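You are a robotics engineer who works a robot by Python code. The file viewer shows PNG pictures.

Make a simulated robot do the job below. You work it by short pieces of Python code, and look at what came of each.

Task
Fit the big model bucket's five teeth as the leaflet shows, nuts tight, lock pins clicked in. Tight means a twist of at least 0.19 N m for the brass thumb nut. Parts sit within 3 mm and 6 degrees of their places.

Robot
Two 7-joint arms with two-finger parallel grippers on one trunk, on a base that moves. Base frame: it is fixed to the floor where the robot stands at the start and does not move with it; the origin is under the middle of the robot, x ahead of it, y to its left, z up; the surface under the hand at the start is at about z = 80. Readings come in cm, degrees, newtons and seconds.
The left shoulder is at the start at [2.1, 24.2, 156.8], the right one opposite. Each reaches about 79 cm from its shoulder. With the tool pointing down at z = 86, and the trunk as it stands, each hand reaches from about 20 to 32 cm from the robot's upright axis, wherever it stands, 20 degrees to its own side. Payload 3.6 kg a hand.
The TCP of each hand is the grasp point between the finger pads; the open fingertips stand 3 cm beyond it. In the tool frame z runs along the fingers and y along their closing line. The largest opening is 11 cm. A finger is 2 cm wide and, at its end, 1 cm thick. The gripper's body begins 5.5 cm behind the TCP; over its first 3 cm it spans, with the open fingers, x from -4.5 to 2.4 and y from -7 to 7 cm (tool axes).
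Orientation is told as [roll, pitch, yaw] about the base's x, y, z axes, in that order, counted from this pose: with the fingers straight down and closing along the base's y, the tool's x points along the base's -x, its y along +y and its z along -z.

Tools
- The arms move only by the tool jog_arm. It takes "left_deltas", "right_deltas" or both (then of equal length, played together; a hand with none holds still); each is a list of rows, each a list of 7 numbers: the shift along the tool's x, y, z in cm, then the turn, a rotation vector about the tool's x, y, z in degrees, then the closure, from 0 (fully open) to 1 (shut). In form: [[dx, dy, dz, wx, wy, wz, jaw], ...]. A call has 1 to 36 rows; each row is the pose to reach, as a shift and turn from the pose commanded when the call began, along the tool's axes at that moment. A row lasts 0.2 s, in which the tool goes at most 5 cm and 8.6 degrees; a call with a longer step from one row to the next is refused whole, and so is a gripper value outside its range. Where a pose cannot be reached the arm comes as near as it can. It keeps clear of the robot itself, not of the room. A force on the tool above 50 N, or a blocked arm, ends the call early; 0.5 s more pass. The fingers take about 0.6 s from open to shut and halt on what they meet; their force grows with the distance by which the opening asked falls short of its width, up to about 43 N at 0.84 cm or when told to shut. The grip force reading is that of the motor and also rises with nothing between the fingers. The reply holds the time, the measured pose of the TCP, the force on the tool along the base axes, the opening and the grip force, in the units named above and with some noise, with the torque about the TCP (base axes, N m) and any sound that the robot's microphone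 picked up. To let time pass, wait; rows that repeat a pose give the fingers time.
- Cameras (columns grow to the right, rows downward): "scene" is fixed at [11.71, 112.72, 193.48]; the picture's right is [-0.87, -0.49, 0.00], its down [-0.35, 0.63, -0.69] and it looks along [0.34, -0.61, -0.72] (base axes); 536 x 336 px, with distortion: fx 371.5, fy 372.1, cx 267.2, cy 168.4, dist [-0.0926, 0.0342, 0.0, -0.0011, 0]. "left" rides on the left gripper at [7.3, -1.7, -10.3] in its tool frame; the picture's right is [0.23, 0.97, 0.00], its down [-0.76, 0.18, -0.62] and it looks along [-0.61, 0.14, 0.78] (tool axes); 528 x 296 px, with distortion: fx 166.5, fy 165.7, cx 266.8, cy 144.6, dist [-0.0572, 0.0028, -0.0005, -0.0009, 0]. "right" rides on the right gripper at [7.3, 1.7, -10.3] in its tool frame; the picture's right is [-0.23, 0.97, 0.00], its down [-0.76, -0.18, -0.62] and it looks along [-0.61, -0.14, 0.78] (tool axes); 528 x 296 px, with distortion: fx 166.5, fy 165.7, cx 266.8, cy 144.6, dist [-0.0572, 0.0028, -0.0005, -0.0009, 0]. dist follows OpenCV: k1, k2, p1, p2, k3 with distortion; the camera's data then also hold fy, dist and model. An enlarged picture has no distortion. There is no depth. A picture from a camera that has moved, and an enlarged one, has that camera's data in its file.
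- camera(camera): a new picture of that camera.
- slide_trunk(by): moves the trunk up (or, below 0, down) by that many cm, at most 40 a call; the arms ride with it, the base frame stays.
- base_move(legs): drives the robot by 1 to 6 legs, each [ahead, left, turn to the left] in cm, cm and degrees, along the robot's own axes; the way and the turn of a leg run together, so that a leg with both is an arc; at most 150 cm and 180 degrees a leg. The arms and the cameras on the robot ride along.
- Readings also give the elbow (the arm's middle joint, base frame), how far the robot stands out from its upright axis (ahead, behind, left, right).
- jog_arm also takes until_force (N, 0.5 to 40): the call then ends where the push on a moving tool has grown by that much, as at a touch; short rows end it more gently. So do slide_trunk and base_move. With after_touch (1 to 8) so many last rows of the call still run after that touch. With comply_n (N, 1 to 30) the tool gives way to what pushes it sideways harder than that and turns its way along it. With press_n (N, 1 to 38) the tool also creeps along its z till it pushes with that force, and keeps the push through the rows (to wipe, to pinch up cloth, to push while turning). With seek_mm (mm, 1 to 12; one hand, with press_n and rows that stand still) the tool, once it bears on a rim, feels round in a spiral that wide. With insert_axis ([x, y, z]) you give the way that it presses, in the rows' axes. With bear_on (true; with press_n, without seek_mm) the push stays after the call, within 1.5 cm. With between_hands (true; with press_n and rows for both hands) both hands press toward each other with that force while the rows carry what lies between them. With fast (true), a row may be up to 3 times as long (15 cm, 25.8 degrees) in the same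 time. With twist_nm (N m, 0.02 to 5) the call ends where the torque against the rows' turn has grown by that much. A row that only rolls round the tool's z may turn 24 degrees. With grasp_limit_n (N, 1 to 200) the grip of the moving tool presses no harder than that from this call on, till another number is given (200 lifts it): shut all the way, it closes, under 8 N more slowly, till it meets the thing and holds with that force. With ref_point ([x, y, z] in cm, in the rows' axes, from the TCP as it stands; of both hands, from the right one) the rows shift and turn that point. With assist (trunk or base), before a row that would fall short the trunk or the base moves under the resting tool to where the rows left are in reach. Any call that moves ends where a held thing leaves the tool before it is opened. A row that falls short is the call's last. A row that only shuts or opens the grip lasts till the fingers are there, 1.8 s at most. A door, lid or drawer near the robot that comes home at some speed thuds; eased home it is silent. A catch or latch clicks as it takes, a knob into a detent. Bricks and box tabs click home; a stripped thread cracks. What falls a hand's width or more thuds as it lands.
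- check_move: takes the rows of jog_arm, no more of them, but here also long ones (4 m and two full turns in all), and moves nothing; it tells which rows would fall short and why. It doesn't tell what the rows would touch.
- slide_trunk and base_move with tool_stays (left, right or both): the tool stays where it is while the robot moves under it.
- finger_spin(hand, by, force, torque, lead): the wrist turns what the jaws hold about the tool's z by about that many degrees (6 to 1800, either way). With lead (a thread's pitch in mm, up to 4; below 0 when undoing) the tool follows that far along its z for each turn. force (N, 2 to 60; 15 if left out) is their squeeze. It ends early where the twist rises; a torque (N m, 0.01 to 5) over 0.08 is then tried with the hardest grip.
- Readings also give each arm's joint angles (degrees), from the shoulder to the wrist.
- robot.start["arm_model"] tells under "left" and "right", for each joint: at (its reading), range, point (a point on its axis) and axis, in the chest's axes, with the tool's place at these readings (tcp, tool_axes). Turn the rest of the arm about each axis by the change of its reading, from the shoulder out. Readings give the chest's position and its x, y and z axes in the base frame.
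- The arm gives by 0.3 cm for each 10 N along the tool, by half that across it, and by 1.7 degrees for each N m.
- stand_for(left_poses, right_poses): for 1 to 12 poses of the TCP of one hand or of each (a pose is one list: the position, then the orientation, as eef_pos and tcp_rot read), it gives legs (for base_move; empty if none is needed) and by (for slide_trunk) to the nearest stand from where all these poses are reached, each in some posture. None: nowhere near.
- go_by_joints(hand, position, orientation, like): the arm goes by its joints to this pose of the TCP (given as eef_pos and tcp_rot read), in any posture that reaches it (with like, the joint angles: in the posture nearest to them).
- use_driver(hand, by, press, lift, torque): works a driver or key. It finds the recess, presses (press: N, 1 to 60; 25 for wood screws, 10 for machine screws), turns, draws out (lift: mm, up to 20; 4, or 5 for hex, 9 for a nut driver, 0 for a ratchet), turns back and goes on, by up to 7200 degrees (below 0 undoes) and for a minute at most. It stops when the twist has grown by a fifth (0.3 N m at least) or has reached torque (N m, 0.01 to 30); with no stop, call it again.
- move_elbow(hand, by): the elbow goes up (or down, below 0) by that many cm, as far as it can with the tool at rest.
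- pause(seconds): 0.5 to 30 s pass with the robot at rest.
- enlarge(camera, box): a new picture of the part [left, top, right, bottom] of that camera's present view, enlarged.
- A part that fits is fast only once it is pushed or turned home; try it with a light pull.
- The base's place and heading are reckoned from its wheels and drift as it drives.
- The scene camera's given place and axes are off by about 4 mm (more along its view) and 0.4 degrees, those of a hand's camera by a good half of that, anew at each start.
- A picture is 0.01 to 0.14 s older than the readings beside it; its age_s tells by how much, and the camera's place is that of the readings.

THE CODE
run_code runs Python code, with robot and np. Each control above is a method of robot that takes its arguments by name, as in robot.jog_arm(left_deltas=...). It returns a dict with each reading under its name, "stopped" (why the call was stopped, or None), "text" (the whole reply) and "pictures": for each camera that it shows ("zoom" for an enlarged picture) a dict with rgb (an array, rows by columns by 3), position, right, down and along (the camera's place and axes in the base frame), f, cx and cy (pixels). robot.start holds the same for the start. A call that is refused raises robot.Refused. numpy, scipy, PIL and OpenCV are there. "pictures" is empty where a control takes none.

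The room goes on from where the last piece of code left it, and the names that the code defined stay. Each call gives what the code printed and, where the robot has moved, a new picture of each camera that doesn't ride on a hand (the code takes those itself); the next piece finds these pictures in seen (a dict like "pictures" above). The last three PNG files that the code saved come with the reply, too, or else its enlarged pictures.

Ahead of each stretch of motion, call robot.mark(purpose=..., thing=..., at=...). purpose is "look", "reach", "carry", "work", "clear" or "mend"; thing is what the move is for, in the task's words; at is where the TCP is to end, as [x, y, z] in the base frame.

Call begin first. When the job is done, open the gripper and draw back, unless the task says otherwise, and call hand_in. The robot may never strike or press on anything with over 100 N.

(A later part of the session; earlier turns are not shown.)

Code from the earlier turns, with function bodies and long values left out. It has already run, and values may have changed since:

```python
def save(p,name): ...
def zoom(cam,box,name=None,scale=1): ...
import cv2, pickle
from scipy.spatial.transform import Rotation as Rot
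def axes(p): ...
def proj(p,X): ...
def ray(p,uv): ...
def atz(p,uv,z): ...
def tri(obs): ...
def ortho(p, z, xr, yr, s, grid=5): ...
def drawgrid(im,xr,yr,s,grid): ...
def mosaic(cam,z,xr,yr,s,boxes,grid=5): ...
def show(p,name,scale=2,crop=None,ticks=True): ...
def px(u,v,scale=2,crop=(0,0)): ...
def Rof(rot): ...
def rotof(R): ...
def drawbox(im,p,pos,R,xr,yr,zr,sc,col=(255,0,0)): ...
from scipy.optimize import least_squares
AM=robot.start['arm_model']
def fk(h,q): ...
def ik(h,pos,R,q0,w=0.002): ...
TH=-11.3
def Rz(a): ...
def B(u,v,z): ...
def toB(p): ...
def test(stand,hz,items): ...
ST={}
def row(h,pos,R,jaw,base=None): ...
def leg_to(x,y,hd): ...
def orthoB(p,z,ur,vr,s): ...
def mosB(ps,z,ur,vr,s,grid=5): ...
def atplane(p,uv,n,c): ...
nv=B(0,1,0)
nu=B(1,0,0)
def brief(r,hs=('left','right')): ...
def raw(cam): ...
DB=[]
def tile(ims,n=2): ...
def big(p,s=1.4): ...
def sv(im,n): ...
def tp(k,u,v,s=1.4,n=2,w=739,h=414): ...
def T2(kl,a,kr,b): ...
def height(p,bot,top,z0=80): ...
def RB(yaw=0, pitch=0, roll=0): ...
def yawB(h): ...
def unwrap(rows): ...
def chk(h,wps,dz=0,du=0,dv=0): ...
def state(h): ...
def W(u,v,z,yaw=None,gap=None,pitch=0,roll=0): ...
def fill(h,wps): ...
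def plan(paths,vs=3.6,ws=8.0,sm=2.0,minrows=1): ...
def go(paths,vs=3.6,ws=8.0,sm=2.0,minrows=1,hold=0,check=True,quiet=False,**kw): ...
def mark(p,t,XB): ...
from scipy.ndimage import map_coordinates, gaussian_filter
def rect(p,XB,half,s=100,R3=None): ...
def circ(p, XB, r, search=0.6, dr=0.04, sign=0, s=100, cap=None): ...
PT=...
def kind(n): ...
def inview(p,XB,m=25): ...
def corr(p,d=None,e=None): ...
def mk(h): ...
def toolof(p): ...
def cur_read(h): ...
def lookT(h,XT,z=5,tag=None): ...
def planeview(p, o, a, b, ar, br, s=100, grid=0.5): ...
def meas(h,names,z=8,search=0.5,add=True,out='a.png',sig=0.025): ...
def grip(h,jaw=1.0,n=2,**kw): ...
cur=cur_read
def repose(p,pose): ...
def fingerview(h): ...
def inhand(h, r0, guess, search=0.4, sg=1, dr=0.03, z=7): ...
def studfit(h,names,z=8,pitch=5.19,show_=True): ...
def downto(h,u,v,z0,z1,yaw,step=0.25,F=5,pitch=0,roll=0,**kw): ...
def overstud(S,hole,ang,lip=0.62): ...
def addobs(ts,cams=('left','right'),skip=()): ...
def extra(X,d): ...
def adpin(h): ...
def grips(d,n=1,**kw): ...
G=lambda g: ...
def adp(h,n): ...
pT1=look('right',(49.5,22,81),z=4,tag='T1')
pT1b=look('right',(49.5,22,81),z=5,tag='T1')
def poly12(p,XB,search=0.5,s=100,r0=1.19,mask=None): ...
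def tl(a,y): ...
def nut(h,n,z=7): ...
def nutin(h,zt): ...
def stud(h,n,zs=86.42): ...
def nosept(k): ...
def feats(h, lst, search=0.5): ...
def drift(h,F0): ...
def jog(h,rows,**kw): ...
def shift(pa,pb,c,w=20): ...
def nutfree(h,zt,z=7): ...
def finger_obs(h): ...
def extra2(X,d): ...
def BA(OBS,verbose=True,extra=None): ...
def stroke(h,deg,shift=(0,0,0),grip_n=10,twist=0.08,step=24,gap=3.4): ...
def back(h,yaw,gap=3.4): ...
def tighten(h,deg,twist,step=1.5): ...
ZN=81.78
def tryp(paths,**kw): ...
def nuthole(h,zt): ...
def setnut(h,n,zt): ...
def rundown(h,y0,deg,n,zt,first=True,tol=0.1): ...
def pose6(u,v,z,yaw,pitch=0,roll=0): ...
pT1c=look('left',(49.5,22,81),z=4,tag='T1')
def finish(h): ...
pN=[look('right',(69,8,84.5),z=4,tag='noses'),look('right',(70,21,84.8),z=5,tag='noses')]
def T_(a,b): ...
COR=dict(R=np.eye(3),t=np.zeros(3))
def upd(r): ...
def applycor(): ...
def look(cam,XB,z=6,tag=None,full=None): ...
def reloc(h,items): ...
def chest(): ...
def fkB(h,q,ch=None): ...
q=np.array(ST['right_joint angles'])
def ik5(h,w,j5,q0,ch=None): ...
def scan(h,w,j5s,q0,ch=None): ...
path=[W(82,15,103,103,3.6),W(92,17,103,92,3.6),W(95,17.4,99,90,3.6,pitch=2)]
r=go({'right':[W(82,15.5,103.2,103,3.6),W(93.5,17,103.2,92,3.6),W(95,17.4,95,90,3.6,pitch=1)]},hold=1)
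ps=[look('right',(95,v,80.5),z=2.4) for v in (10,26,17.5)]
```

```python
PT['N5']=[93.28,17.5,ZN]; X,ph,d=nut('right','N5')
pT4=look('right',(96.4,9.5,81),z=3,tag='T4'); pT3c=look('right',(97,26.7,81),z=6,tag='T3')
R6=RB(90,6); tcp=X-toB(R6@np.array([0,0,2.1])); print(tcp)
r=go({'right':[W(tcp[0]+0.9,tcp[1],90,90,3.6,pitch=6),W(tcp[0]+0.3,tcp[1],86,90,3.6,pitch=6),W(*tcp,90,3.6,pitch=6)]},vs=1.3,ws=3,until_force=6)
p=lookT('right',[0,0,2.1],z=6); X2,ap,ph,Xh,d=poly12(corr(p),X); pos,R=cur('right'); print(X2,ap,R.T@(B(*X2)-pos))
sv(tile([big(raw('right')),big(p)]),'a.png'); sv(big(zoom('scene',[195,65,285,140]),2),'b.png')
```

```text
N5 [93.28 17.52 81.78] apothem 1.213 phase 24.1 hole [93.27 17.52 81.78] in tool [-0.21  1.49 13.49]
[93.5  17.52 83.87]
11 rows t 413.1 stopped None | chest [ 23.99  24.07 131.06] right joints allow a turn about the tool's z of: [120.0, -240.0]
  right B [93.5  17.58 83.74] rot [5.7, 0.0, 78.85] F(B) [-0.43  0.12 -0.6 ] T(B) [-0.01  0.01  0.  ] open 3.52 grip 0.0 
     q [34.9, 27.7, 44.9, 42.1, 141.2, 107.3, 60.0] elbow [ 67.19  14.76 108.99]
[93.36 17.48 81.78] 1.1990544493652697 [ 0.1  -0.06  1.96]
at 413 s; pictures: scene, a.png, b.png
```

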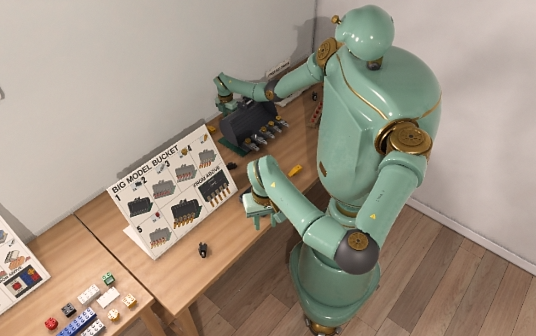

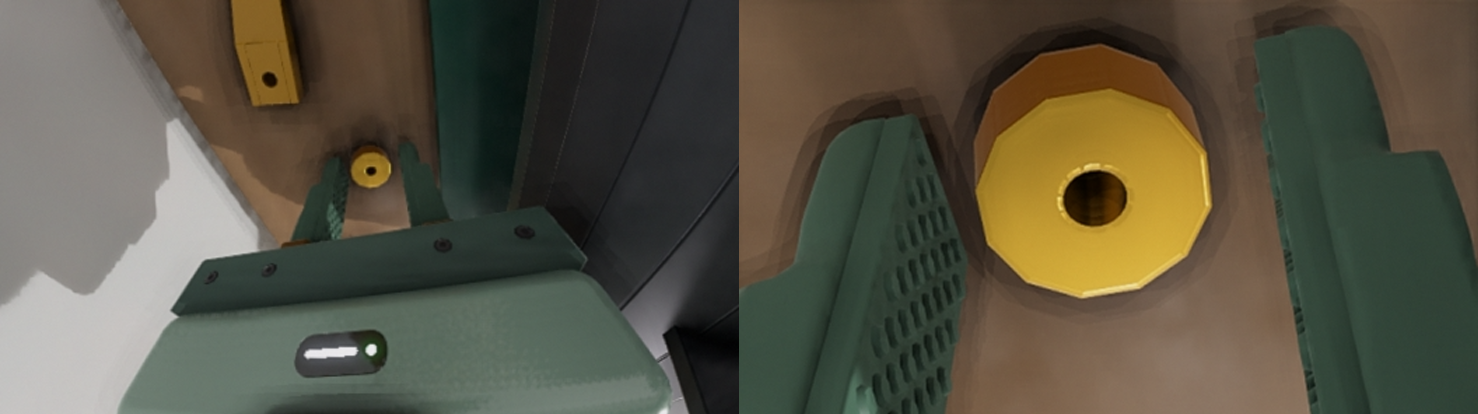

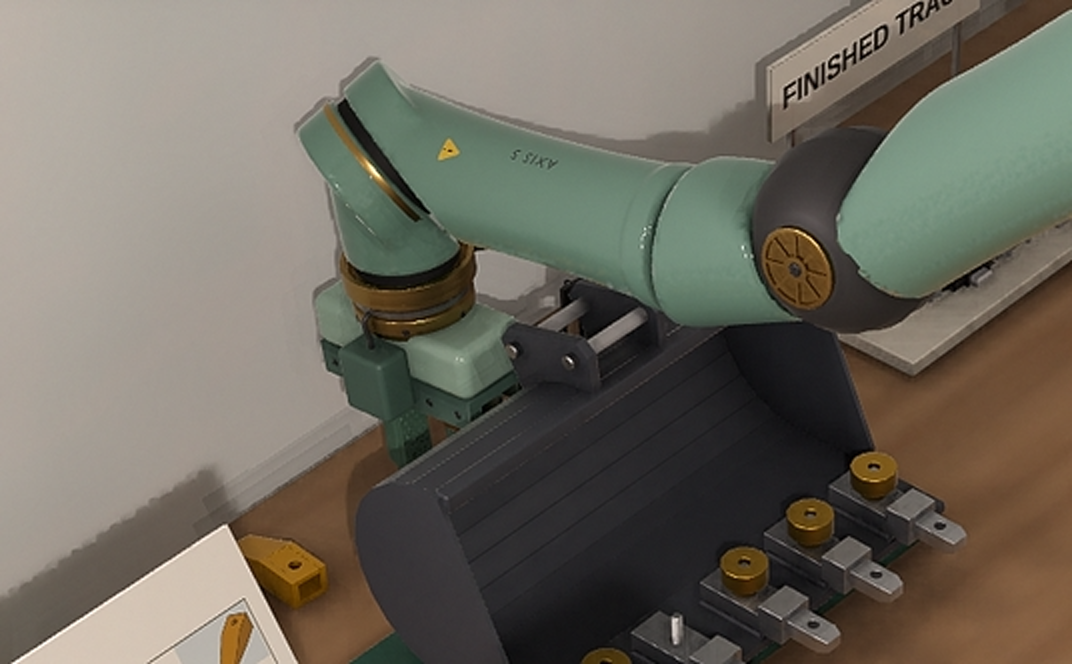

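```python
pT4b=look('right',(96.5,10.5,81.5),z=3,tag='T4')
r=grip('right',1.0,1)
mark('carry','brass thumb nut onto the second stud',(73.68,20.64,89.1))
path=[W(94.3,17.6,88,90,pitch=6),W(95,18.5,97,92,pitch=2),W(93,20,103.3,98),W(76,21,103.3,125),W(73.68,20.64,98,134),W(73.68,20.64,93.3,136)]
r=go({'right':path},hold=1)
XB,nR,ph,d0=nutfree('right',2.0); a,ph,d=nuthole('right',2.0); S,d2=stud('right','S2',86.39); sv(tile([d0,d,d2],3),'a.png'); sv(big(lookT('right',[0,0,4],z=2.5),2),'b.png')
```

```text
t 413.6 stopped None | chest [ 23.99  24.07 131.06] right joints allow a turn about the tool's z of: [120.0, -240.0]
  right B [93.54 17.61 83.79] rot [5.7, 0.0, 78.85] F(B) [1.12 0.53 0.2 ] T(B) [ 0.03 -0.05  0.01] open 2.36 grip 43.4 
     q [34.9, 27.7, 44.8, 42.1, 141.1, 107.4, 60.0] elbow [ 67.42  15.05 109.05]
17 rows t 417.2 stopped None | chest [ 23.99  24.03 131.01] right joints allow a turn about the tool's z of: [160.0, -220.0]
  right B [73.65 20.65 93.26] rot [0.4, -0.1, 124.45] F(B) [-0.18 -0.14 -1.  ] T(B) [-0.    0.01 -0.02] open 2.36 grip 42.7 
     q [-10.1, 28.7, 19.9, 118.9, 156.0, 145.2, 39.3] elbow [ 55.9   -0.5  104.16]
nut [73.67 20.67 91.12] in tool [-0.   -0.04  2.14] apothem 1.2 phase 7.6 hole-centre [-0.02  0.01]
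nut in tool [ 0.07 -0.02  2.  ] top z 91.26 apothem 1.191 phase 7.0
S2 [73.79 20.75 86.39] r 0.2 in tool [ 0.04 -0.22  6.87]
at 417 s; pictures: scene, a.png, b.png
```

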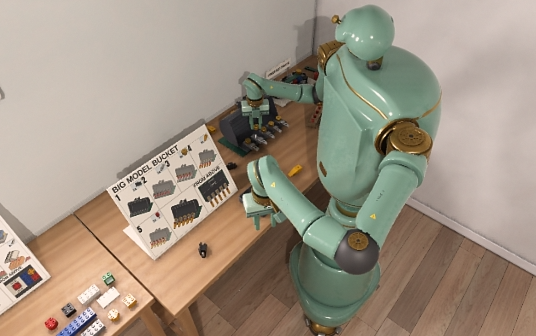

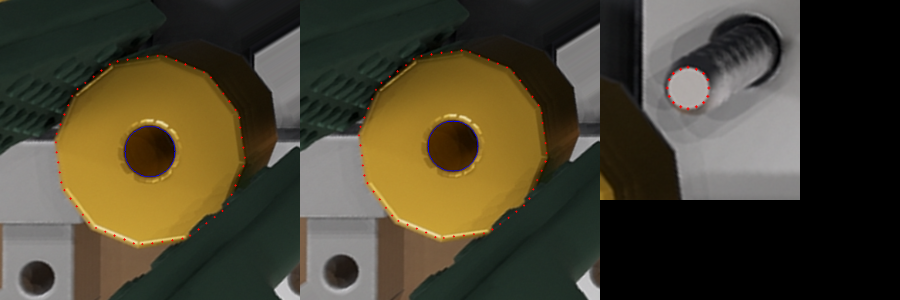

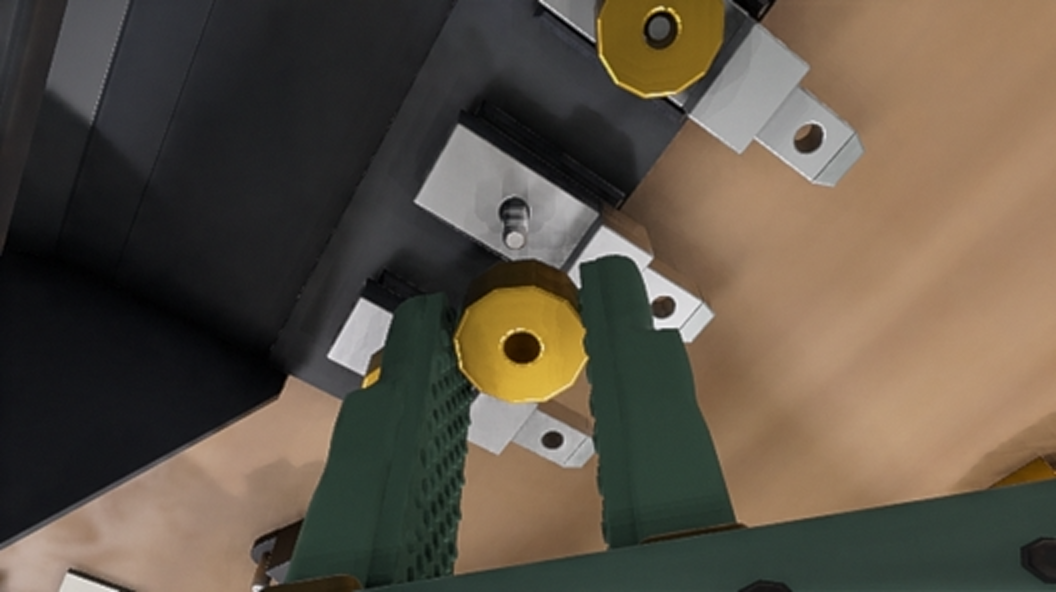

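```python
ims=[]
pn=lookT('right',[0.3,0,2.5],z=6); po=[p for p in DB if p['t']==331.6][-2]
for p in (pn,po):
    pos,R=p['pose']
    for zt in (2.08,3.2):
        im=planeview(p,pos+R[:,2]*zt,R[:,1],-R[:,0],(-1.7,1.7),(-1.9,1.6),130,grid=0); c=(int(1.7*130),int(1.9*130))
        im=np.clip(im.astype(float)**0.7*6,0,255).astype(np.uint8); cv2.circle(im,c,int(1.225*130),(0,255,255),1); cv2.drawMarker(im,c,(0,255,255)); ims.append(im)
sv(tile(ims,4),'a.png')
```

```text
at 417 s; pictures: a.png
```

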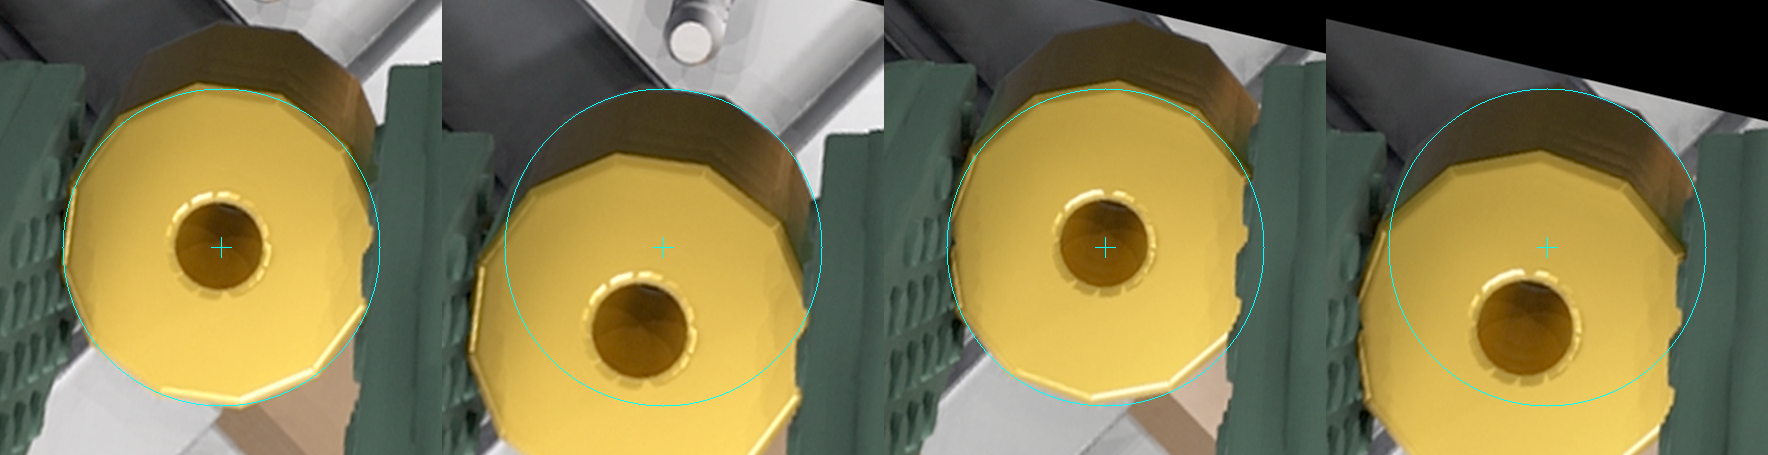

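```python
def setnut(h,n,zt,off=(0,0),**kw):
    a,ph,d=nuthole(h,zt); S,d2=stud(h,n,86.39); pos,R=cur(h); s=R.T@(B(*S)-pos)
    dx,dy=s[0]-a[0]-off[0],s[1]-a[1]-off[1]; gap=s[2]-(zt+1.8); print('shift',round(dx,2),round(dy,2),'gap',round(gap,2))
    z1=gap-0.4; n1=int(np.ceil(z1/0.45)); rows=[[dx*min(1,k/3),dy*min(1,k/3),z1*k/n1,0,0,0,1] for k in range(1,n1+1)]
    rows+=[[dx,dy,z1+0.12*k,0,0,0,1] for k in range(1,19)]
    r=jog(h,rows,until_force=4,**kw); return r,[d,d2]
r,ds=setnut('right','S2',2.08,(0,0.05),grasp_limit_n=18); a,ph,d=nuthole('right',2.08)
print(robot.check_move(right_deltas=[[0,0,0,0,0,24*k,1] for k in range(1,8)])['text']); sv(big(lookT('right',[0,0,3],z=3.5),2),'b.png')
```

```text
nut in tool [ 0.02 -0.03  2.08] top z 91.18 apothem 1.198 phase 7.2
S2 [73.79 20.75 86.39] r 0.2 in tool [ 0.04 -0.22  6.87]
shift 0.02 -0.24 gap 2.99
t 422.4 stopped stopped in row 23 (right hand): the force on the tool changed by as much as was asked; the commanded pose now lies on the row's line, as far along as the tool got | chest [ 23.97  24.02 130.99] right joints allow a turn about the tool's z of: [110.0, -220.0] stopped in row 23 (right hand): the force on the tool changed by as much as was asked; the commanded pose now lies on the row's line, as far along as the tool got
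  right B [73.76 20.61 88.9 ] rot [0.2, -0.1, 124.35] F(B) [-1.04 -0.41  2.1 ] T(B) [-0.    0.06  0.01] open 2.4 grip 19.0 
     q [-7.3, 17.1, 23.7, 113.0, 147.5, 139.5, 30.9] elbow [ 51.39   3.28 101.75]
nut in tool [ 0.01 -0.01  2.08] top z 86.82 apothem 1.211 phase 7.2
every row is in reach
at 422 s; pictures: scene, b.png
```

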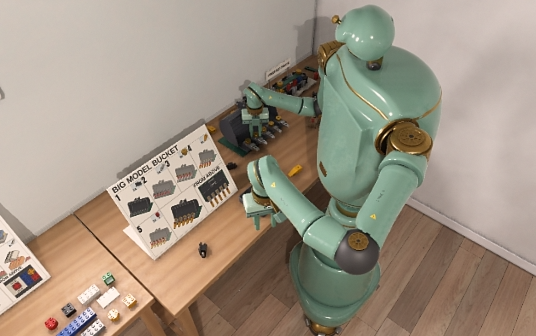

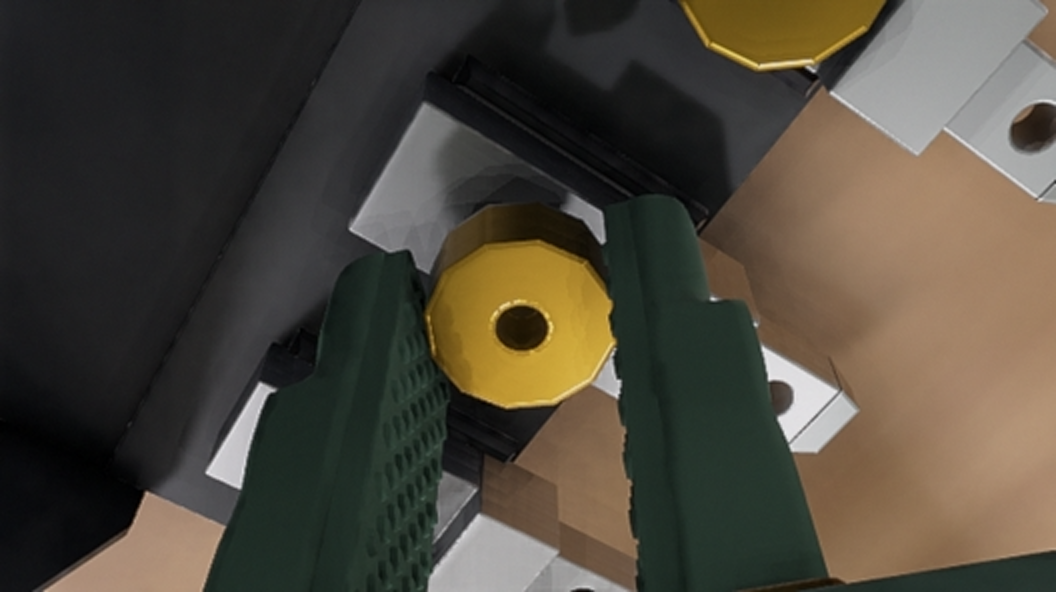

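```python
mark('work','brass thumb nut on the second stud',(73.68,20.64,88.55))
r=rundown('right',136,168,10,2.02)
a,ph,d=nuthole('right',2.02); sv(big(lookT('right',[0,0,3],z=3.5),2),'b.png')
```

```text
t 424.7 turned 168 to yaw -32 z 88.87 F [-2.   -0.71  0.3 ] Tz 0.0 open 2.39 grip 9.3  []
nut in tool [-0.01  0.05  2.02] top z 86.89 apothem 1.21 phase 17.3
t 430.3 turned 169 to yaw -32 z 88.8 F [ 1.67 -2.22 -0.1 ] Tz 0.01 open 2.27 grip 11.6  []
nut in tool [0.01 0.06 2.02] top z 87.06 apothem 1.21 phase 21.1
t 435.9 turned 168 to yaw -32 z 88.89 F [-1.18 -1.25  2.4 ] Tz -0.06 open 2.28 grip 11.1  []
nut in tool [-0.1   0.06  2.02] top z 86.72 apothem 1.216 phase 22.0
t 441.0 turned 169 to yaw -32 z 88.71 F [ 0.14 -1.2   1.3 ] Tz 0.03 open 2.38 grip 9.1  []
nut in tool [0.04 0.02 2.02] top z 86.66 apothem 1.212 phase 1.0
t 446.1 turned 168 to yaw -32 z 88.67 F [-1.82 -0.57  0.2 ] Tz -0.01 open 2.45 grip 10.1  []
nut in tool [ 0.05 -0.02  2.02] top z 86.79 apothem 1.214 phase 17.2
t 451.1 turned 168 to yaw -32 z 88.76 F [ 2.73  1.16 -0.2 ] Tz -0.02 open 2.27 grip 8.9  []
nut in tool [-0.04  0.01  2.02] top z 86.69 apothem 1.22 phase 6.2
t 456.3 turned 169 to yaw -32 z 88.7 F [-0.53 -1.43  1.9 ] Tz 0.01 open 2.34 grip 8.2  []
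nut in tool [0.05 0.02 2.02] top z 86.64 apothem 1.212 phase 12.4
t 461.6 turned 168 to yaw -32 z 88.52 F [-0.31 -0.98  1.  ] Tz -0.06 open 2.46 grip 11.0  []
nut in tool [-0.    0.01  2.02] top z 86.54 apothem 1.217 phase 26.1
t 466.5 turned 127 to yaw 9 z 88.52 F [-0.51 -2.55  0.9 ] Tz -0.04 open 2.31 grip 8.5 stopped in row 8 (right hand): the torque grew by the amount asked; the commanded pose is now the measured one []
total 1474
nut in tool [ 0.04 -0.    2.02] top z 86.5 apothem 1.209 phase 29.7
at 466 s; pictures: scene, b.png
```

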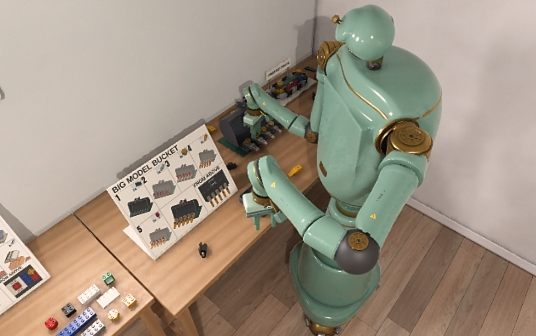

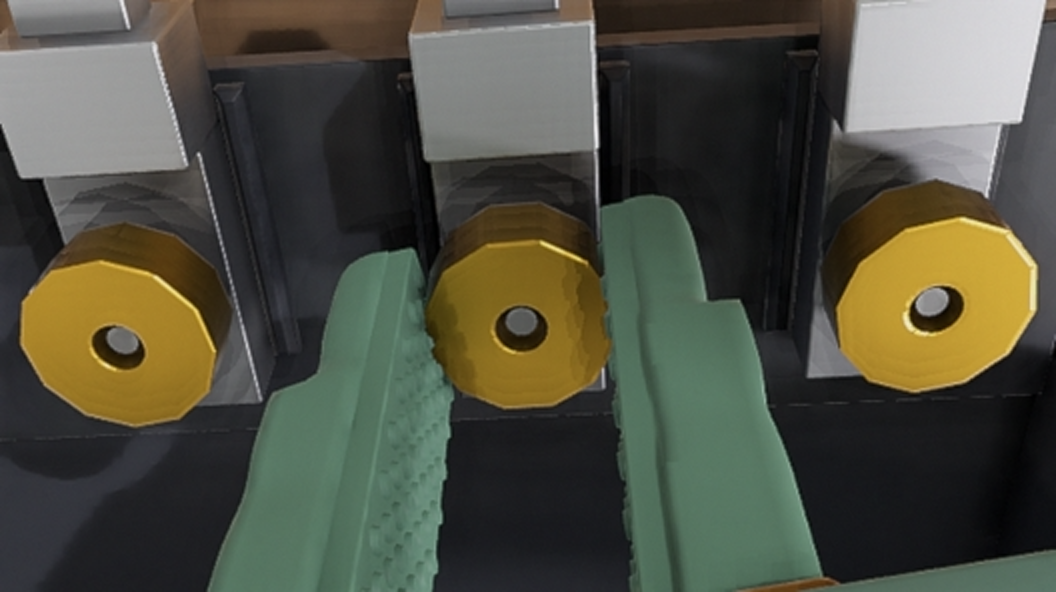

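```python
r=finish('right')
# nose geometry from the low front view
q=corr(pN[0]); 
def tl2(u,v,k=0): return px(u,v-592*k)
S5=np.array(PT['S5']); 
uv,X,rr,d=circ(q,[68.9,5.1,84.83],0.335,0.5,0.02); print('nose hole',X,rr)
zt=84.83
top={n:toB(atz(q,tl2(*a),zt)) for n,a in dict(rootR=(78,263),rootL=(120,368),endR=(281,358),endL=(313,455)).items()}; print(top)
vR=top['endR'][1]
for n,a in dict(rootRbot=(179,265),endRbot=(371,354),colTop=(3,224),colBot=(198,228)).items(): print(n,toB(atplane(q,tl2(*a),nv,vR if 'col' not in n else vR-0.4)))
uT=X[0]-1.43
for n,a in dict(tipTR=(360,398),tipTL=(380,464),tipBR=(413,393),tipBL=(431,458)).items(): print(n,toB(atplane(q,tl2(*a),nu,uT)))
# socket of T1 from the low view
q=corr(pT1b); t3=lambda a:tp(2,*a)
c=[toB(atz(q,t3(a),81.72)) for a in [(448,582),(514,671),(286,573),(361,664),(416,624)]]; print('T1 top',c)
b=[toB(atz(q,t3(a),79.97)) for a in [(519,517),(577,606),(371,510),(157,518)]]; print('T1 bottom',b)
n=np.cross(c[1]-c[0],[0,0,1]); n/=np.linalg.norm(n); e=(c[1]-c[0])/np.linalg.norm(c[1]-c[0])
for a in [(473,586),(525,538),(561,598),(515,643),(519,517),(577,606)]:
    X=toB(atplane(q,t3(a),B(*n),n@c[0])); print('socket',round((X-c[0])@e,2),round(X[2],2))
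sv(cv2.resize(big(pT1b,4)[200:900,1000:1800],None,fx=1.2,fy=1.2),'a.png')
```

```text
t 471.4 stopped stopped in row 10 (right hand): the torque grew by the amount asked; the commanded pose is now the measured one | chest [ 23.92  23.97 131.09] right joints allow a turn about the tool's z of: [0.0, -360.0] stopped in row 10 (right hand): the torque grew by the amount asked; the commanded pose is now the measured one
  right B [73.74 20.79 88.53] rot [-0.1, 0.1, -13.55] F(B) [-1.69 -0.74  0.8 ] T(B) [ 0.01  0.04 -0.1 ] open 2.23 grip 39.7 
     q [8.3, -6.9, 43.9, 112.3, 114.0, 143.9, 133.2] elbow [ 46.17  16.56 100.33]
turned 11.4
t 472.6 stopped None | chest [ 23.91  23.97 131.09] right joints allow a turn about the tool's z of: [0.0, -360.0]
  right B [73.87 20.82 88.58] rot [-0.3, 0.0, -15.65] F(B) [ 0.04 -0.2   2.4 ] T(B) [0.03 0.03 0.28] open 2.23 grip 40.4 
     q [8.8, -7.4, 44.5, 112.3, 113.4, 143.7, 134.6] elbow [ 46.29  16.65 100.34]
nose hole [68.55  5.17 84.83] 0.315
{'rootR': array([70.09,  9.68, 84.83]), 'rootL': array([70.18, 11.11, 84.83]), 'endR': array([68.18,  9.72, 84.83]), 'endL': array([68.24, 11.17, 84.83])}
rootRbot [70.13  9.72 83.86]
endRbot [68.16  9.72 83.84]
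colTop [70.24  9.32 85.19]
colBot [70.28  9.32 83.39]
tipTR [67.11  9.59 85.08]
tipTL [67.12 10.56 85.1 ]
tipBR [67.11  9.58 84.46]
tipBL [67.11 10.57 84.48]
T1 top [array([50.75, 19.52, 81.72]), array([48.55, 19.86, 81.72]), array([51.19, 22.11, 81.72]), array([48.98, 22.55, 81.72]), array([49.86, 20.79, 81.72])]
T1 bottom [array([50.79, 19.52, 79.97]), array([48.55, 19.85, 79.97]), array([51.2 , 22.12, 79.97]), array([51.39, 26.22, 79.97])]
socket 0.37 81.41
socket 0.35 80.1
socket 1.83 80.15
socket 1.81 81.4
socket -0.05 79.98
socket 2.23 79.96
at 473 s; pictures: scene, a.png
```

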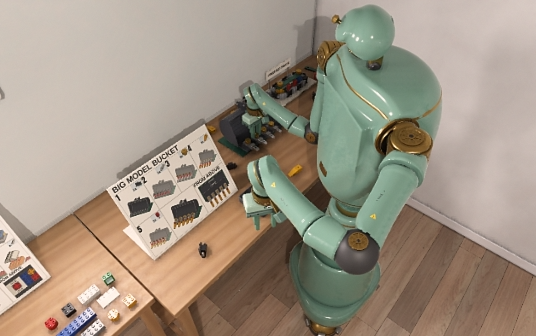

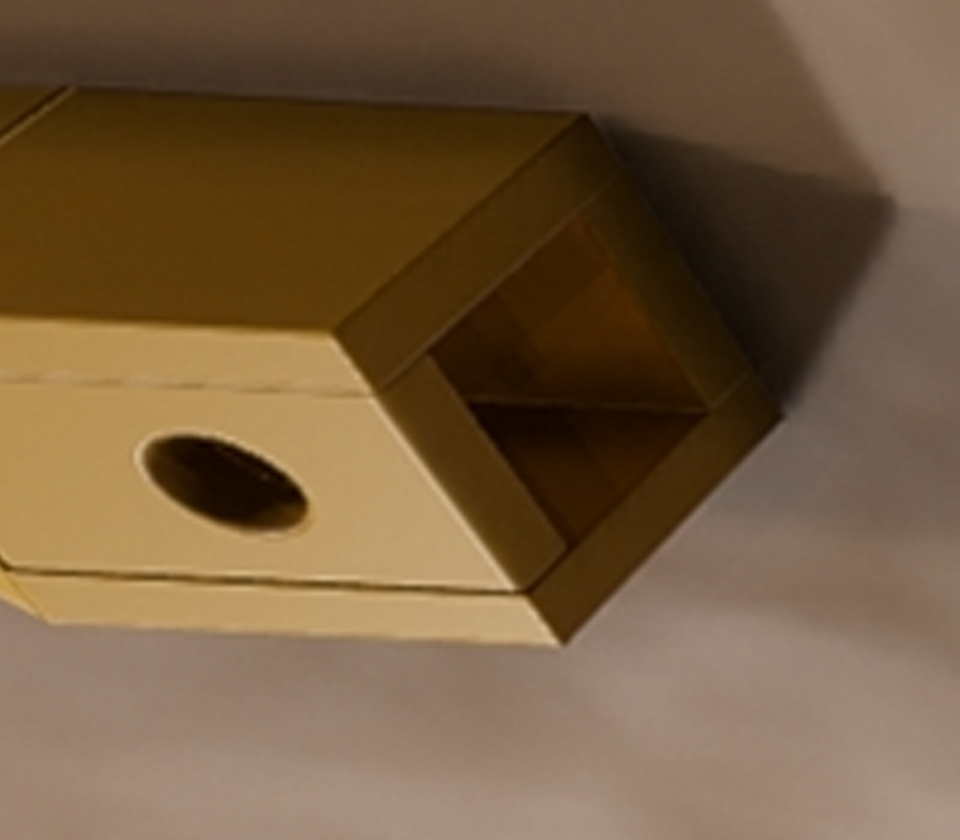

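```python
def chk2(h,wps,dz=0):
    P=fill(h,wps); rows=[]
    for a,b in zip(P[:-1],P[1:]):
        n=max(1,int(np.ceil(abs(b[3]-a[3])/80)))
        for k in range(1,n+1):
            w=a+(b-a)*k/n; rows.append(row(h,B(w[0],w[1],w[2]+dz),RB(*w[3:6]),0.6))
    return len(rows),robot.check_move(**{h+'_deltas':unwrap(rows)})['text']
A=[W(73.8,21,91.5,15),W(75,34,92,70),W(84.9,38.5,90,115.5),W(84.9,38.5,83.3,115.5),W(84.9,38.5,88,115.5),W(72,36,90,50),W(65.5,25.9,86.8,0),W(68.9,25.9,86.8,0),W(68.9,25.9,92,0)]
print('T5 tip side',chk2('right',A))
T3=[W(78,35,92,-4),W(93,35,93,-4.5),W(96,26.8,92,-4.5),W(96,26.8,83.3,-4.5),W(96,26.8,92,-4.5),W(92,35,93,20),W(72,35,92,130),W(65.4,20.7,86.8,180),W(68.8,20.7,86.8,180),W(68.8,20.7,92,180)]
print('T3',chk2('right',A+T3)); print('T3 trunk-3',chk2('right',A+T3,3))
T4=[W(72,15,102,200),W(93,9,102,250),W(96.7,10.9,90,258),W(96.7,10.9,83.3,258),W(96.7,10.9,101,258),W(72,10,101,190),W(65.3,15.5,86.8,180)]
print('T4',chk2('right',A+T3+T4))
```

```text
T5 tip side (9, 'every row is in reach')
T3 (20, "right hand would fall short: row 17 (row 17: the arm would meet the robot's body; short by 6.2 cm and 33.0 degrees; another posture of the arm reaches the last pose; with assist the robot looks for a place from which the rows are in reach)")
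T3 trunk-3 (20, 'every row is in reach')
T4 (27, "right hand would fall short: row 17 (row 17: the arm would meet the robot's body; short by 6.2 cm and 33.0 degrees; another posture of the arm reaches the last pose; with assist the robot looks for a place from which the rows are in reach)")
at 473 s; pictures: scene
```

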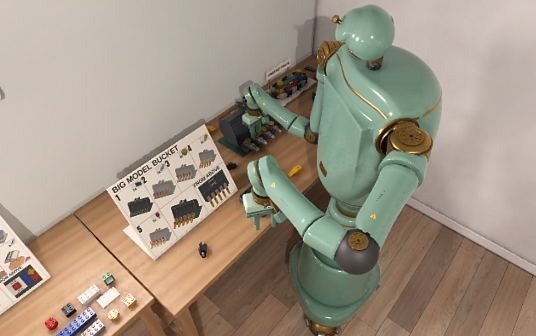

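```python
mark('clear','brass thumb nut on the second stud',(73.8,21,91.5))
r=grip('right',G(3.4),1)
mark('reach','tooth beside the bucket',(84.9,38.5,83.4))
r=go({'right':[W(73.8,20.8,91.7,12,3.4),W(73.5,26,92,35,3.6),W(75,34,92,70,3.8),W(84.6,39.2,90,115.5,3.8,pitch=-2.6,roll=-5.4)]},hold=1)
pt=look('right',(85.6,36.8,81),z=3.5,tag='T5'); sv(tile([big(raw('right')),big(pt)]),'a.png')
```

```text
t 473.2 stopped None | chest [ 23.94  24.   131.09] right joints allow a turn about the tool's z of: [0.0, -360.0]
  right B [73.89 20.86 88.53] rot [-0.1, 0.1, -16.15] F(B) [ 0.37 -0.33  0.3 ] T(B) [-0.01  0.01 -0.01] open 3.43 grip 0.1 
     q [8.9, -7.5, 44.6, 112.2, 113.3, 143.6, 135.1] elbow [ 46.3   17.01 100.02]
19 rows t 477.3 stopped None | chest [ 23.95  24.09 130.97] right joints allow a turn about the tool's z of: [130.0, -250.0]
  right B [84.52 39.08 90.15] rot [0.0, 6.2, 103.75] F(B) [ 0.06 -0.8  -0.1 ] T(B) [-0.02  0.04 -0.01] open 3.81 grip 0.0 
     q [35.0, 14.5, 7.5, 66.7, 136.9, 127.7, 60.5] elbow [ 62.02  21.82 106.58]
at 477 s; pictures: scene, a.png
```

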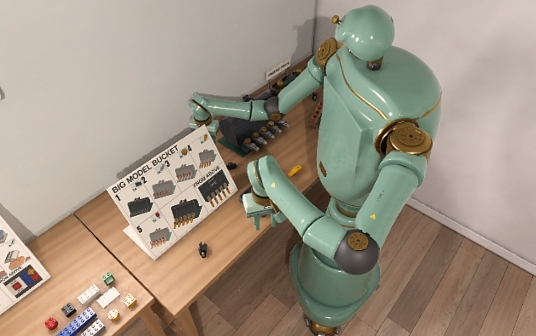

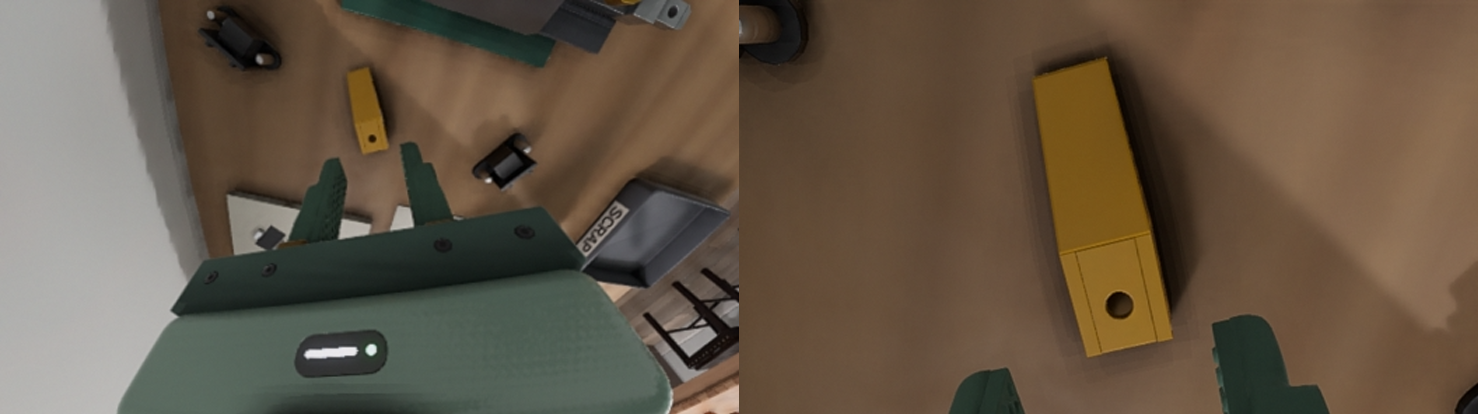

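```python
def seg(p0,p1,n=10,m=0.1):
    p0=np.array(p0,float);p1=np.array(p1,float); t=np.linspace(m,1-m,n)[:,None]; d=(p1-p0)/np.linalg.norm(p1-p0)
    return p0+(p1-p0)*t,np.tile(d,(n,1))
def ring(c,r,n=16):
    th=np.linspace(0,2*np.pi,n,endpoint=False); return np.array(c)+r*np.stack([np.cos(th),np.sin(th),0*th],1),np.stack([-np.sin(th),np.cos(th),0*th],1)
def cat(L): return np.concatenate([l[0] for l in L]),np.concatenate([l[1] for l in L])
TD=dict(w=1.12,L=2.65,h=1.74,tip=6.6,tw=0.9,tz=-1.6,hole=1.1,hr=0.335)
def toothmodel(D=TD,face=False):
    w,L=D['w'],D['L']; E=[seg([0,-w,0],[0,w,0],14),seg([D['tip'],-D['tw'],D['tz']],[D['tip'],D['tw'],D['tz']]),ring([D['hole'],0,0],D['hr'])]
    for s_ in(-1,1): E+=[seg([0,s_*w,0],[L,s_*w,0]),seg([L,s_*w,0],[D['tip'],s_*D['tw'],D['tz']],14),seg([0,s_*0.745,0],[L,s_*0.745,0],6)]
    E+=[seg([L,-w,0],[L,w,0])]
    if face:
        h=D['h']; E+=[seg([0,-w,-h],[0,w,-h],10),seg([0,-.745,-.315],[0,.745,-.315],8),seg([0,-.745,-h+.315],[0,.745,-h+.315],8)]
        for s_ in(-1,1): E+=[seg([0,s_*w,0],[0,s_*w,-h],6),seg([0,s_*.745,-.315],[0,s_*.745,-h+.315],6)]
    return cat(E)
def objR(x): return Rot.from_euler('xyz',[x[5],x[4],x[3]],degrees=True).as_matrix()   # x: u,v,z,yaw,pitch,roll (bench frame)
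def edgefit(ps,model,x0,sig,rng=(14,8,5,3,3),maskgreen=True,extra=None):
    x0=np.array(x0,float); x=x0.copy(); sig=np.array(sig,float); qs=[corr(p) for p in ps]; pre=[]
    for p in ps:
        im=p['rgb'].astype(np.float32); g=np.log(im+12); gy=gaussian_filter(g,(1.,1.,0),order=(1,0,0)); gx=gaussian_filter(g,(1.,1.,0),order=(0,1,0))
        gm=((im[...,1]>im[...,0]*1.12)&(im[...,1]>im[...,2]*1.0)).astype(np.uint8); gm=cv2.dilate(cv2.morphologyEx(gm,cv2.MORPH_OPEN,np.ones((3,3))),np.ones((9,9))) if maskgreen else gm*0
        pre.append((gx,gy,gm))
    def world(x):
        P,Tn=model(x) if callable(model) else model; R=objR(x); return (P@R.T+x[:3])@Rz(TH).T,(Tn@R.T)@Rz(TH).T
    for rg in rng:
        Pw,Tw=world(x); data=[]
        for q,(gx,gy,gm) in zip(qs,pre):
            uv=proj(q,Pw); t=proj(q,Pw+0.01*Tw)-uv; t/=np.linalg.norm(t,axis=1)[:,None]; n=np.stack([-t[:,1],t[:,0]],1); o=np.arange(-rg,rg+.01,0.25)
            S=uv[:,None]+n[:,None]*o[None,:,None]; co=[S[...,1],S[...,0]]
            Gd=np.linalg.norm(np.stack([map_coordinates(gx[...,k],co,order=1)*n[:,:1]+map_coordinates(gy[...,k],co,order=1)*n[:,1:] for k in range(3)],-1),axis=-1)
            k=np.argmax(np.sqrt(Gd)*np.exp(-(o/rg)**2/2),1); H,Wd=gm.shape; m=S[np.arange(len(k)),k]
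            ok=(Gd[np.arange(len(k)),k]>0.012)&(uv[:,0]>3)&(uv[:,0]<Wd-4)&(uv[:,1]>3)&(uv[:,1]<H-4)&(k>0)&(k<len(o)-1)
            ok&=map_coordinates(gm,[m[:,1],m[:,0]],order=0)==0; ok&=map_coordinates(gm,[uv[:,1],uv[:,0]],order=0)==0
            data.append((q,m,n,ok))
        def f(x):
            Pw,_=world(x); return np.concatenate([((proj(q,Pw)-m)*n).sum(1)[ok]/1.0 for q,m,n,ok in data]+[(x-x0)/sig*3])
        x=least_squares(f,x,loss='cauchy',f_scale=max(0.8,rg/5),x_scale=sig).x if True else x
    r=f(x)[:-len(x)]; ims=[]; Pw,_=world(x)
    for p,(q,m,n,ok) in zip(ps,data):
        im=np.clip(big(p,2).astype(float)**0.8*3.3,0,255).astype(np.uint8)
        for a,o_ in zip((proj(q,Pw)+.5)*2-.5,ok): cv2.circle(im,(int(round(a[0])),int(round(a[1]))),2,(255,0,0) if o_ else (0,0,255),-1)
        ims.append(im)
    return x,(len(r),round(float(np.median(np.abs(r))),2)),ims
def toothfit(ps,x0,face=False,sig=(1,1,.12,8,.3,.3),rng=(20,12,8,5,3,3)):
    x,st_,ims=edgefit(ps,toothmodel(TD,face),x0,sig,rng); print('tooth',x,st_); return x,ims
# shape from the three views of this tooth
def mod(x): return toothmodel(dict(TD,w=x[6],L=x[7],tip=x[8],tw=x[9],tz=x[10],hole=x[11],hr=x[12]))
x5,ims=toothfit([pt],[84.4,39.7,81.72,-64.5,0,0]); sv(ims[0],'a.png')
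x,st_,ims=edgefit([pT1,pT1b,pT1c],mod,[49.65,19.69,81.72,80.5,0,0,1.12,2.65,6.6,0.9,-1.6,1.1,.335],[1,1,.3,5,.05,.05,.1,.2,.3,.1,.3,.1,.05],(8,5,3,3)); print(x,st_); sv(tile(ims),'b.png')
x,st_,ims=edgefit([pt],mod,[*x5,1.12,2.65,6.6,0.9,-1.6,1.1,.335],[1,1,.01,5,.05,.05,.1,.2,.3,.1,.02,.1,.05],(5,3,3)); print(x,st_)
```

```text
tooth [ 84.32  39.82  81.82 -64.41   0.     0.01] (110, 0.48)
[49.5  19.95 81.55 80.83 -0.   -0.    1.15  2.65  6.45  0.92 -1.49  1.14  0.34] (330, 0.46)
[ 84.32  39.82  81.82 -64.45   0.     0.01   1.18   2.64   6.59   0.9   -1.6    1.14   0.34] (110, 0.22)
at 477 s; pictures: a.png
```

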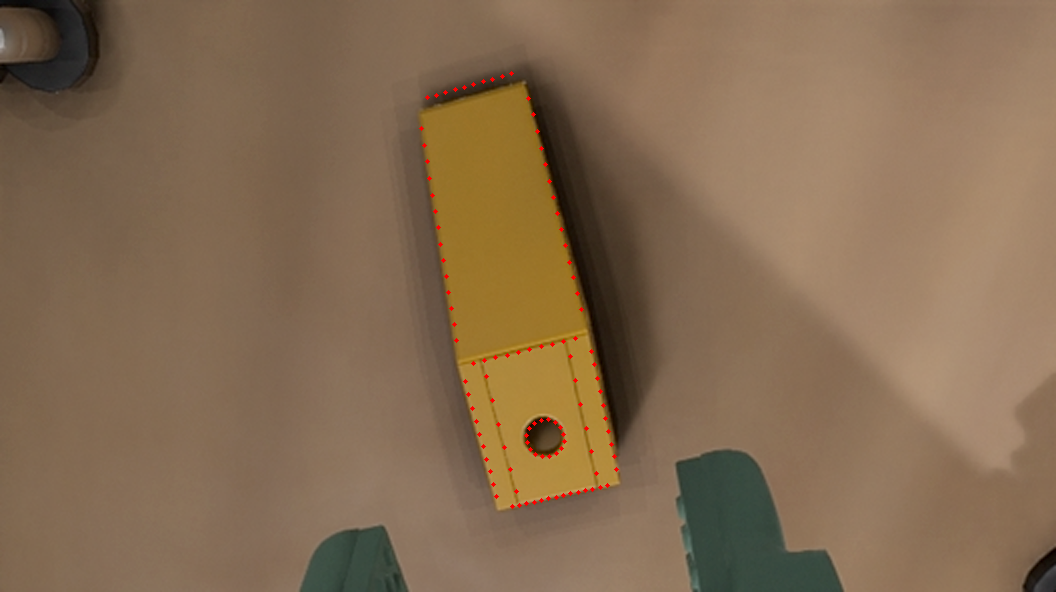

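```python
TD=dict(w=1.17,L=2.65,h=1.74,tip=6.45,tw=0.91,tz=-1.5,hole=1.14,hr=0.34)
def toothmodel(D=TD,face=False):
    w,L=D['w'],D['L']; E=[seg([0,-w,0],[0,w,0],16),seg([D['tip'],-D['tw'],D['tz']],[D['tip'],D['tw'],D['tz']]),ring([D['hole'],0,0],D['hr'])]
    for s_ in(-1,1): E+=[seg([0,s_*w,0],[L,s_*w,0]),seg([L,s_*w,0],[D['tip'],s_*D['tw'],D['tz']],14)]
    E+=[seg([L,-w,0],[L,w,0])]
    if face:
        h=D['h']; E+=[seg([0,-w,-h],[0,w,-h],10),seg([0,-.745,-.315],[0,.745,-.315],8),seg([0,-.745,-h+.315],[0,.745,-h+.315],8)]
        for s_ in(-1,1): E+=[seg([0,s_*w,0],[0,s_*w,-h],6),seg([0,s_*.745,-.315],[0,s_*.745,-h+.315],6)]
    return cat(E)
def toothfit(ps,x0,face=False,sig=(1,1,.1,8,.1,.1),rng=(20,12,8,5,3,3)):
    x,st_,ims=edgefit(ps,toothmodel(TD,face),x0,sig,rng); print('tooth',x,st_); return x,ims
def leanpr(yaw,lean):  # lean the hand's top away from its camera side
    return dict(pitch=lean*np.cos(np.radians(yaw)),roll=-lean*np.sin(np.radians(yaw)))
def toothgrasp(x,yaw,lean,a=1.35,ztop=81.69):
    c=np.array([x[0],x[1],ztop])+objR([0,0,0,x[3],0,0])@[a,0,-0.7]; pr=leanpr(yaw,lean); R=RB(yaw,**pr); return c-toB(R@np.array([0,0,2.35])),pr,toB(R[:,2])
x5,ims=toothfit([pt],[84.32,39.82,81.69,-64.4,0,0],rng=(6,4,3))
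yw=x5[3]+180; tcp,pr,zd=toothgrasp(x5,yw,6); print(tcp,pr)
r=go({'right':[W(*(tcp-zd*3),yw,3.8,**pr),W(*tcp,yw,3.6,**pr)]},vs=1.5,until_force=6)
pt=lookT('right',[1.8,0,2.2],z=3); x5,ims=toothfit([pt],x5,rng=(14,8,5,3,3)); sv(ims[0],'a.png')
def intool(h,x):
    pos,R=cur(h); return R.T@(B(*x[:3])-pos),R.T@Rz(TH)@objR(x)
print(intool('right',x5)); sv(big(zoom('scene',[175,85,265,160]),2),'b.png')
```

```text
tooth [ 84.33  39.82  81.84 -64.59  -0.     0.  ] (100, 0.24)
[84.8  38.82 83.33] {'pitch': np.float64(-2.5742406906086384), 'roll': np.float64(-5.41971261847109)}
7 rows t 480.5 stopped None | chest [ 23.94  24.07 130.98] right joints allow a turn about the tool's z of: [110.0, -250.0]
  right B [84.84 38.83 83.22] rot [0.1, 5.9, 103.95] F(B) [ 0.2  -0.47 -0.6 ] T(B) [-0.02 -0.01  0.  ] open 3.71 grip 0.1 
     q [36.9, 10.1, 15.6, 51.4, 140.3, 105.7, 67.9] elbow [ 61.06  23.88 106.85]
tooth [ 84.32  39.79  81.84 -64.77  -0.     0.  ] (100, 0.49)
(array([-1.23,  0.06,  1.27]), array([[ 0.99,  0.  ,  0.1 ],
       [ 0.  , -1.  ,  0.  ],
       [ 0.1 , -0.  , -0.99]]))
at 480 s; pictures: scene, a.png, b.png
```

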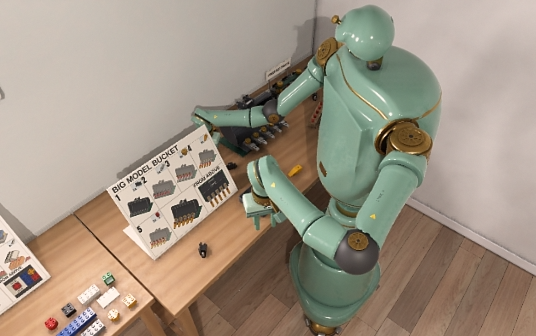

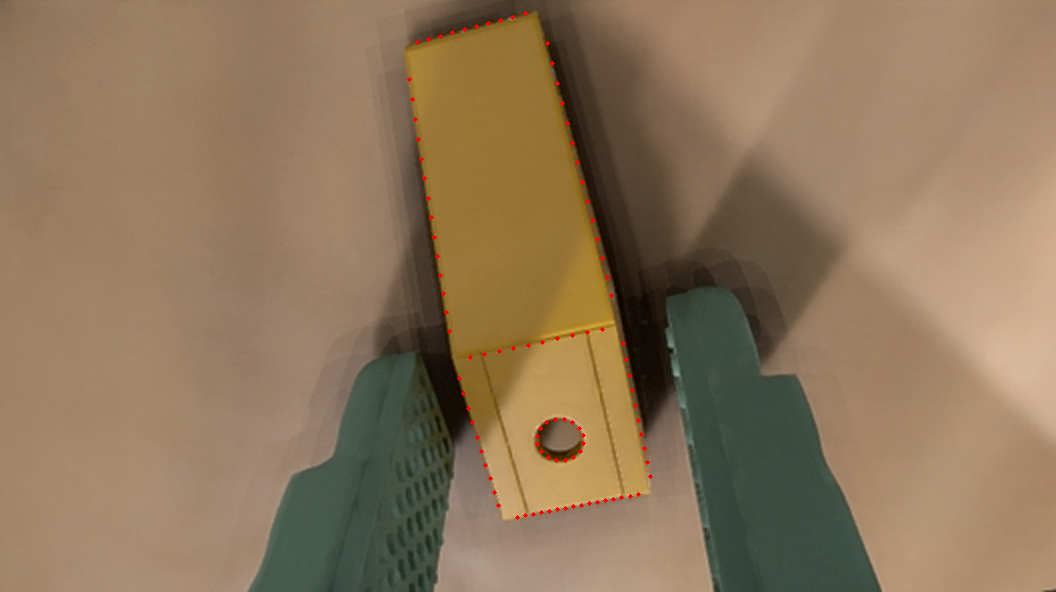

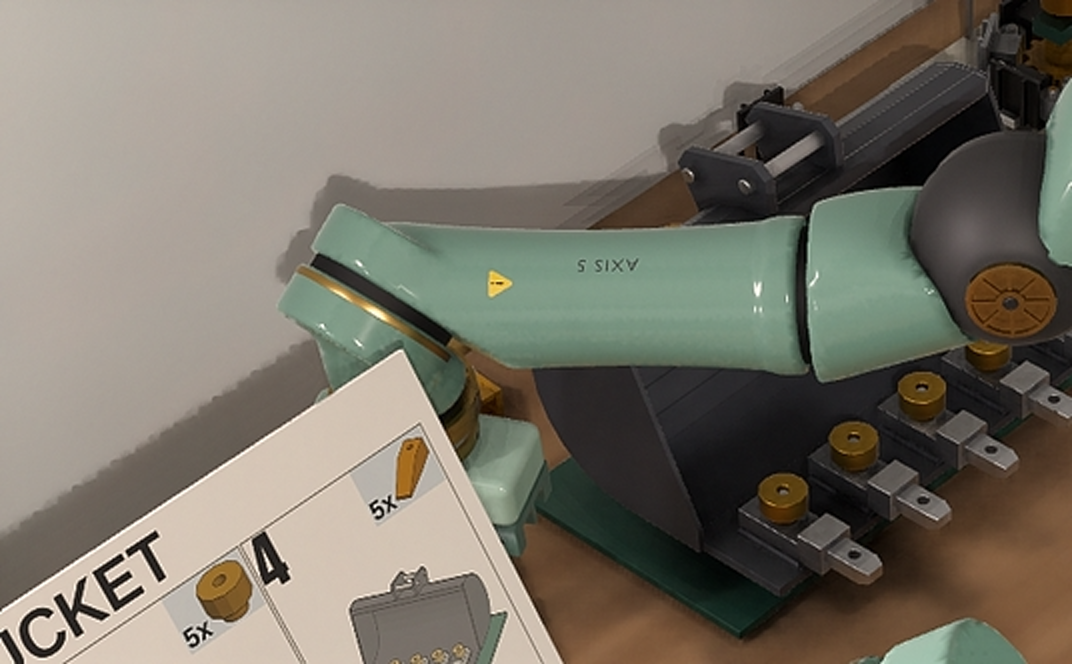

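```python
AD=dict(c0=1.85,c1=3.45,ht=0.6,hb=1.15,n1=0.15,n0=-0.85,ch=5.45,tip=6.05,tw=0.5,cz=0.2,w=1.1,nw=0.7,hole=4.6)
def adpmodel(D,side=0,front=False,collar=True):
    c0,c1,ht,hb,n1,n0,ch,tip,tw,cz,w,nw=[D[k] for k in('c0','c1','ht','hb','n1','n0','ch','tip','tw','cz','w','nw')]
    E=[ring([D['hole'],0,n1],0.335),seg([ch,-nw,n1],[ch,nw,n1],6),seg([tip,-tw,n1-cz],[tip,tw,n1-cz],6)]
    for s_ in(-1,1): E+=[seg([c1+.4,s_*nw,n1],[ch,s_*nw,n1],10),seg([ch,s_*nw,n1],[tip,s_*tw,n1-cz],4)]
    if collar:
        E+=[seg([c1,-w,ht],[c1,w,ht]),seg([c0,-w,ht],[c0,w,ht])]+[seg([c0,s_*w,ht],[c1,s_*w,ht],8) for s_ in(-1,1)]
    if side:
        s_=side; E+=[seg([c1,s_*nw,n0],[ch,s_*nw,n0],10),seg([ch,s_*nw,n0],[tip,s_*tw,n0+cz],4),seg([c1,s_*w,ht],[c1,s_*w,-hb],8),seg([c1-.9,s_*w,-hb],[c1,s_*w,-hb],6),seg([c1,s_*nw,n0],[c1,s_*nw,n1],5)]
    if front: E+=[seg([tip,-tw,n0+cz],[tip,tw,n0+cz],6)]+[seg([tip,s_*tw,n0+cz],[tip,s_*tw,n1-cz],4) for s_ in(-1,1)]
    return cat(E)
ks=['ht','hb','n0','ch','tip','tw','cz','c0','c1']
def mod(x): return adpmodel(dict(AD,**dict(zip(ks,x[6:]))),1,True)
outs=[]
for p,k,du in ((pN[0],4,-0.1),(pN[1],2,-0.1),(pN[1],1,-0.1)):
    S=PT['S%d'%k]; x0=[S[0]+du,S[1],84.7,179.3,0,0]
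    x,st_,ims=edgefit([p],adpmodel(AD,1,True),x0,[.3,.3,.1,3,.05,.05],(16,10,6,4),maskgreen=False)
    x,st_,ims=edgefit([p],mod,[*x,*[AD[k] for k in ks]],[.3,.3,.1,3,.1,.1]+[.2]*9,(6,4,3,3),maskgreen=False); print(x[:6],dict(zip(ks,x[6:].round(2).tolist())),st_); outs.append(ims[0][:,:760])
sv(tile(outs,2),'a.png')
```

```text
[ 73.78  10.5   84.52 179.36  -0.     0.  ] {'ht': 0.53, 'hb': 1.25, 'n0': -0.84, 'ch': 5.46, 'tip': 6.02, 'tw': 0.51, 'cz': 0.17, 'c0': 1.85, 'c1': 3.36} (116, 0.25)
[ 73.9   21.07  84.5  180.32  -0.    -0.  ] {'ht': 0.53, 'hb': 1.26, 'n0': -0.84, 'ch': 5.45, 'tip': 6.02, 'tw': 0.5, 'cz': 0.17, 'c0': 1.75, 'c1': 3.35} (138, 0.25)
[ 73.98  26.45  84.44 180.02  -0.    -0.  ] {'ht': 0.53, 'hb': 1.26, 'n0': -0.84, 'ch': 5.46, 'tip': 6.03, 'tw': 0.5, 'cz': 0.17, 'c0': 1.74, 'c1': 3.35} (139, 0.24)
at 480 s; pictures: a.png
```

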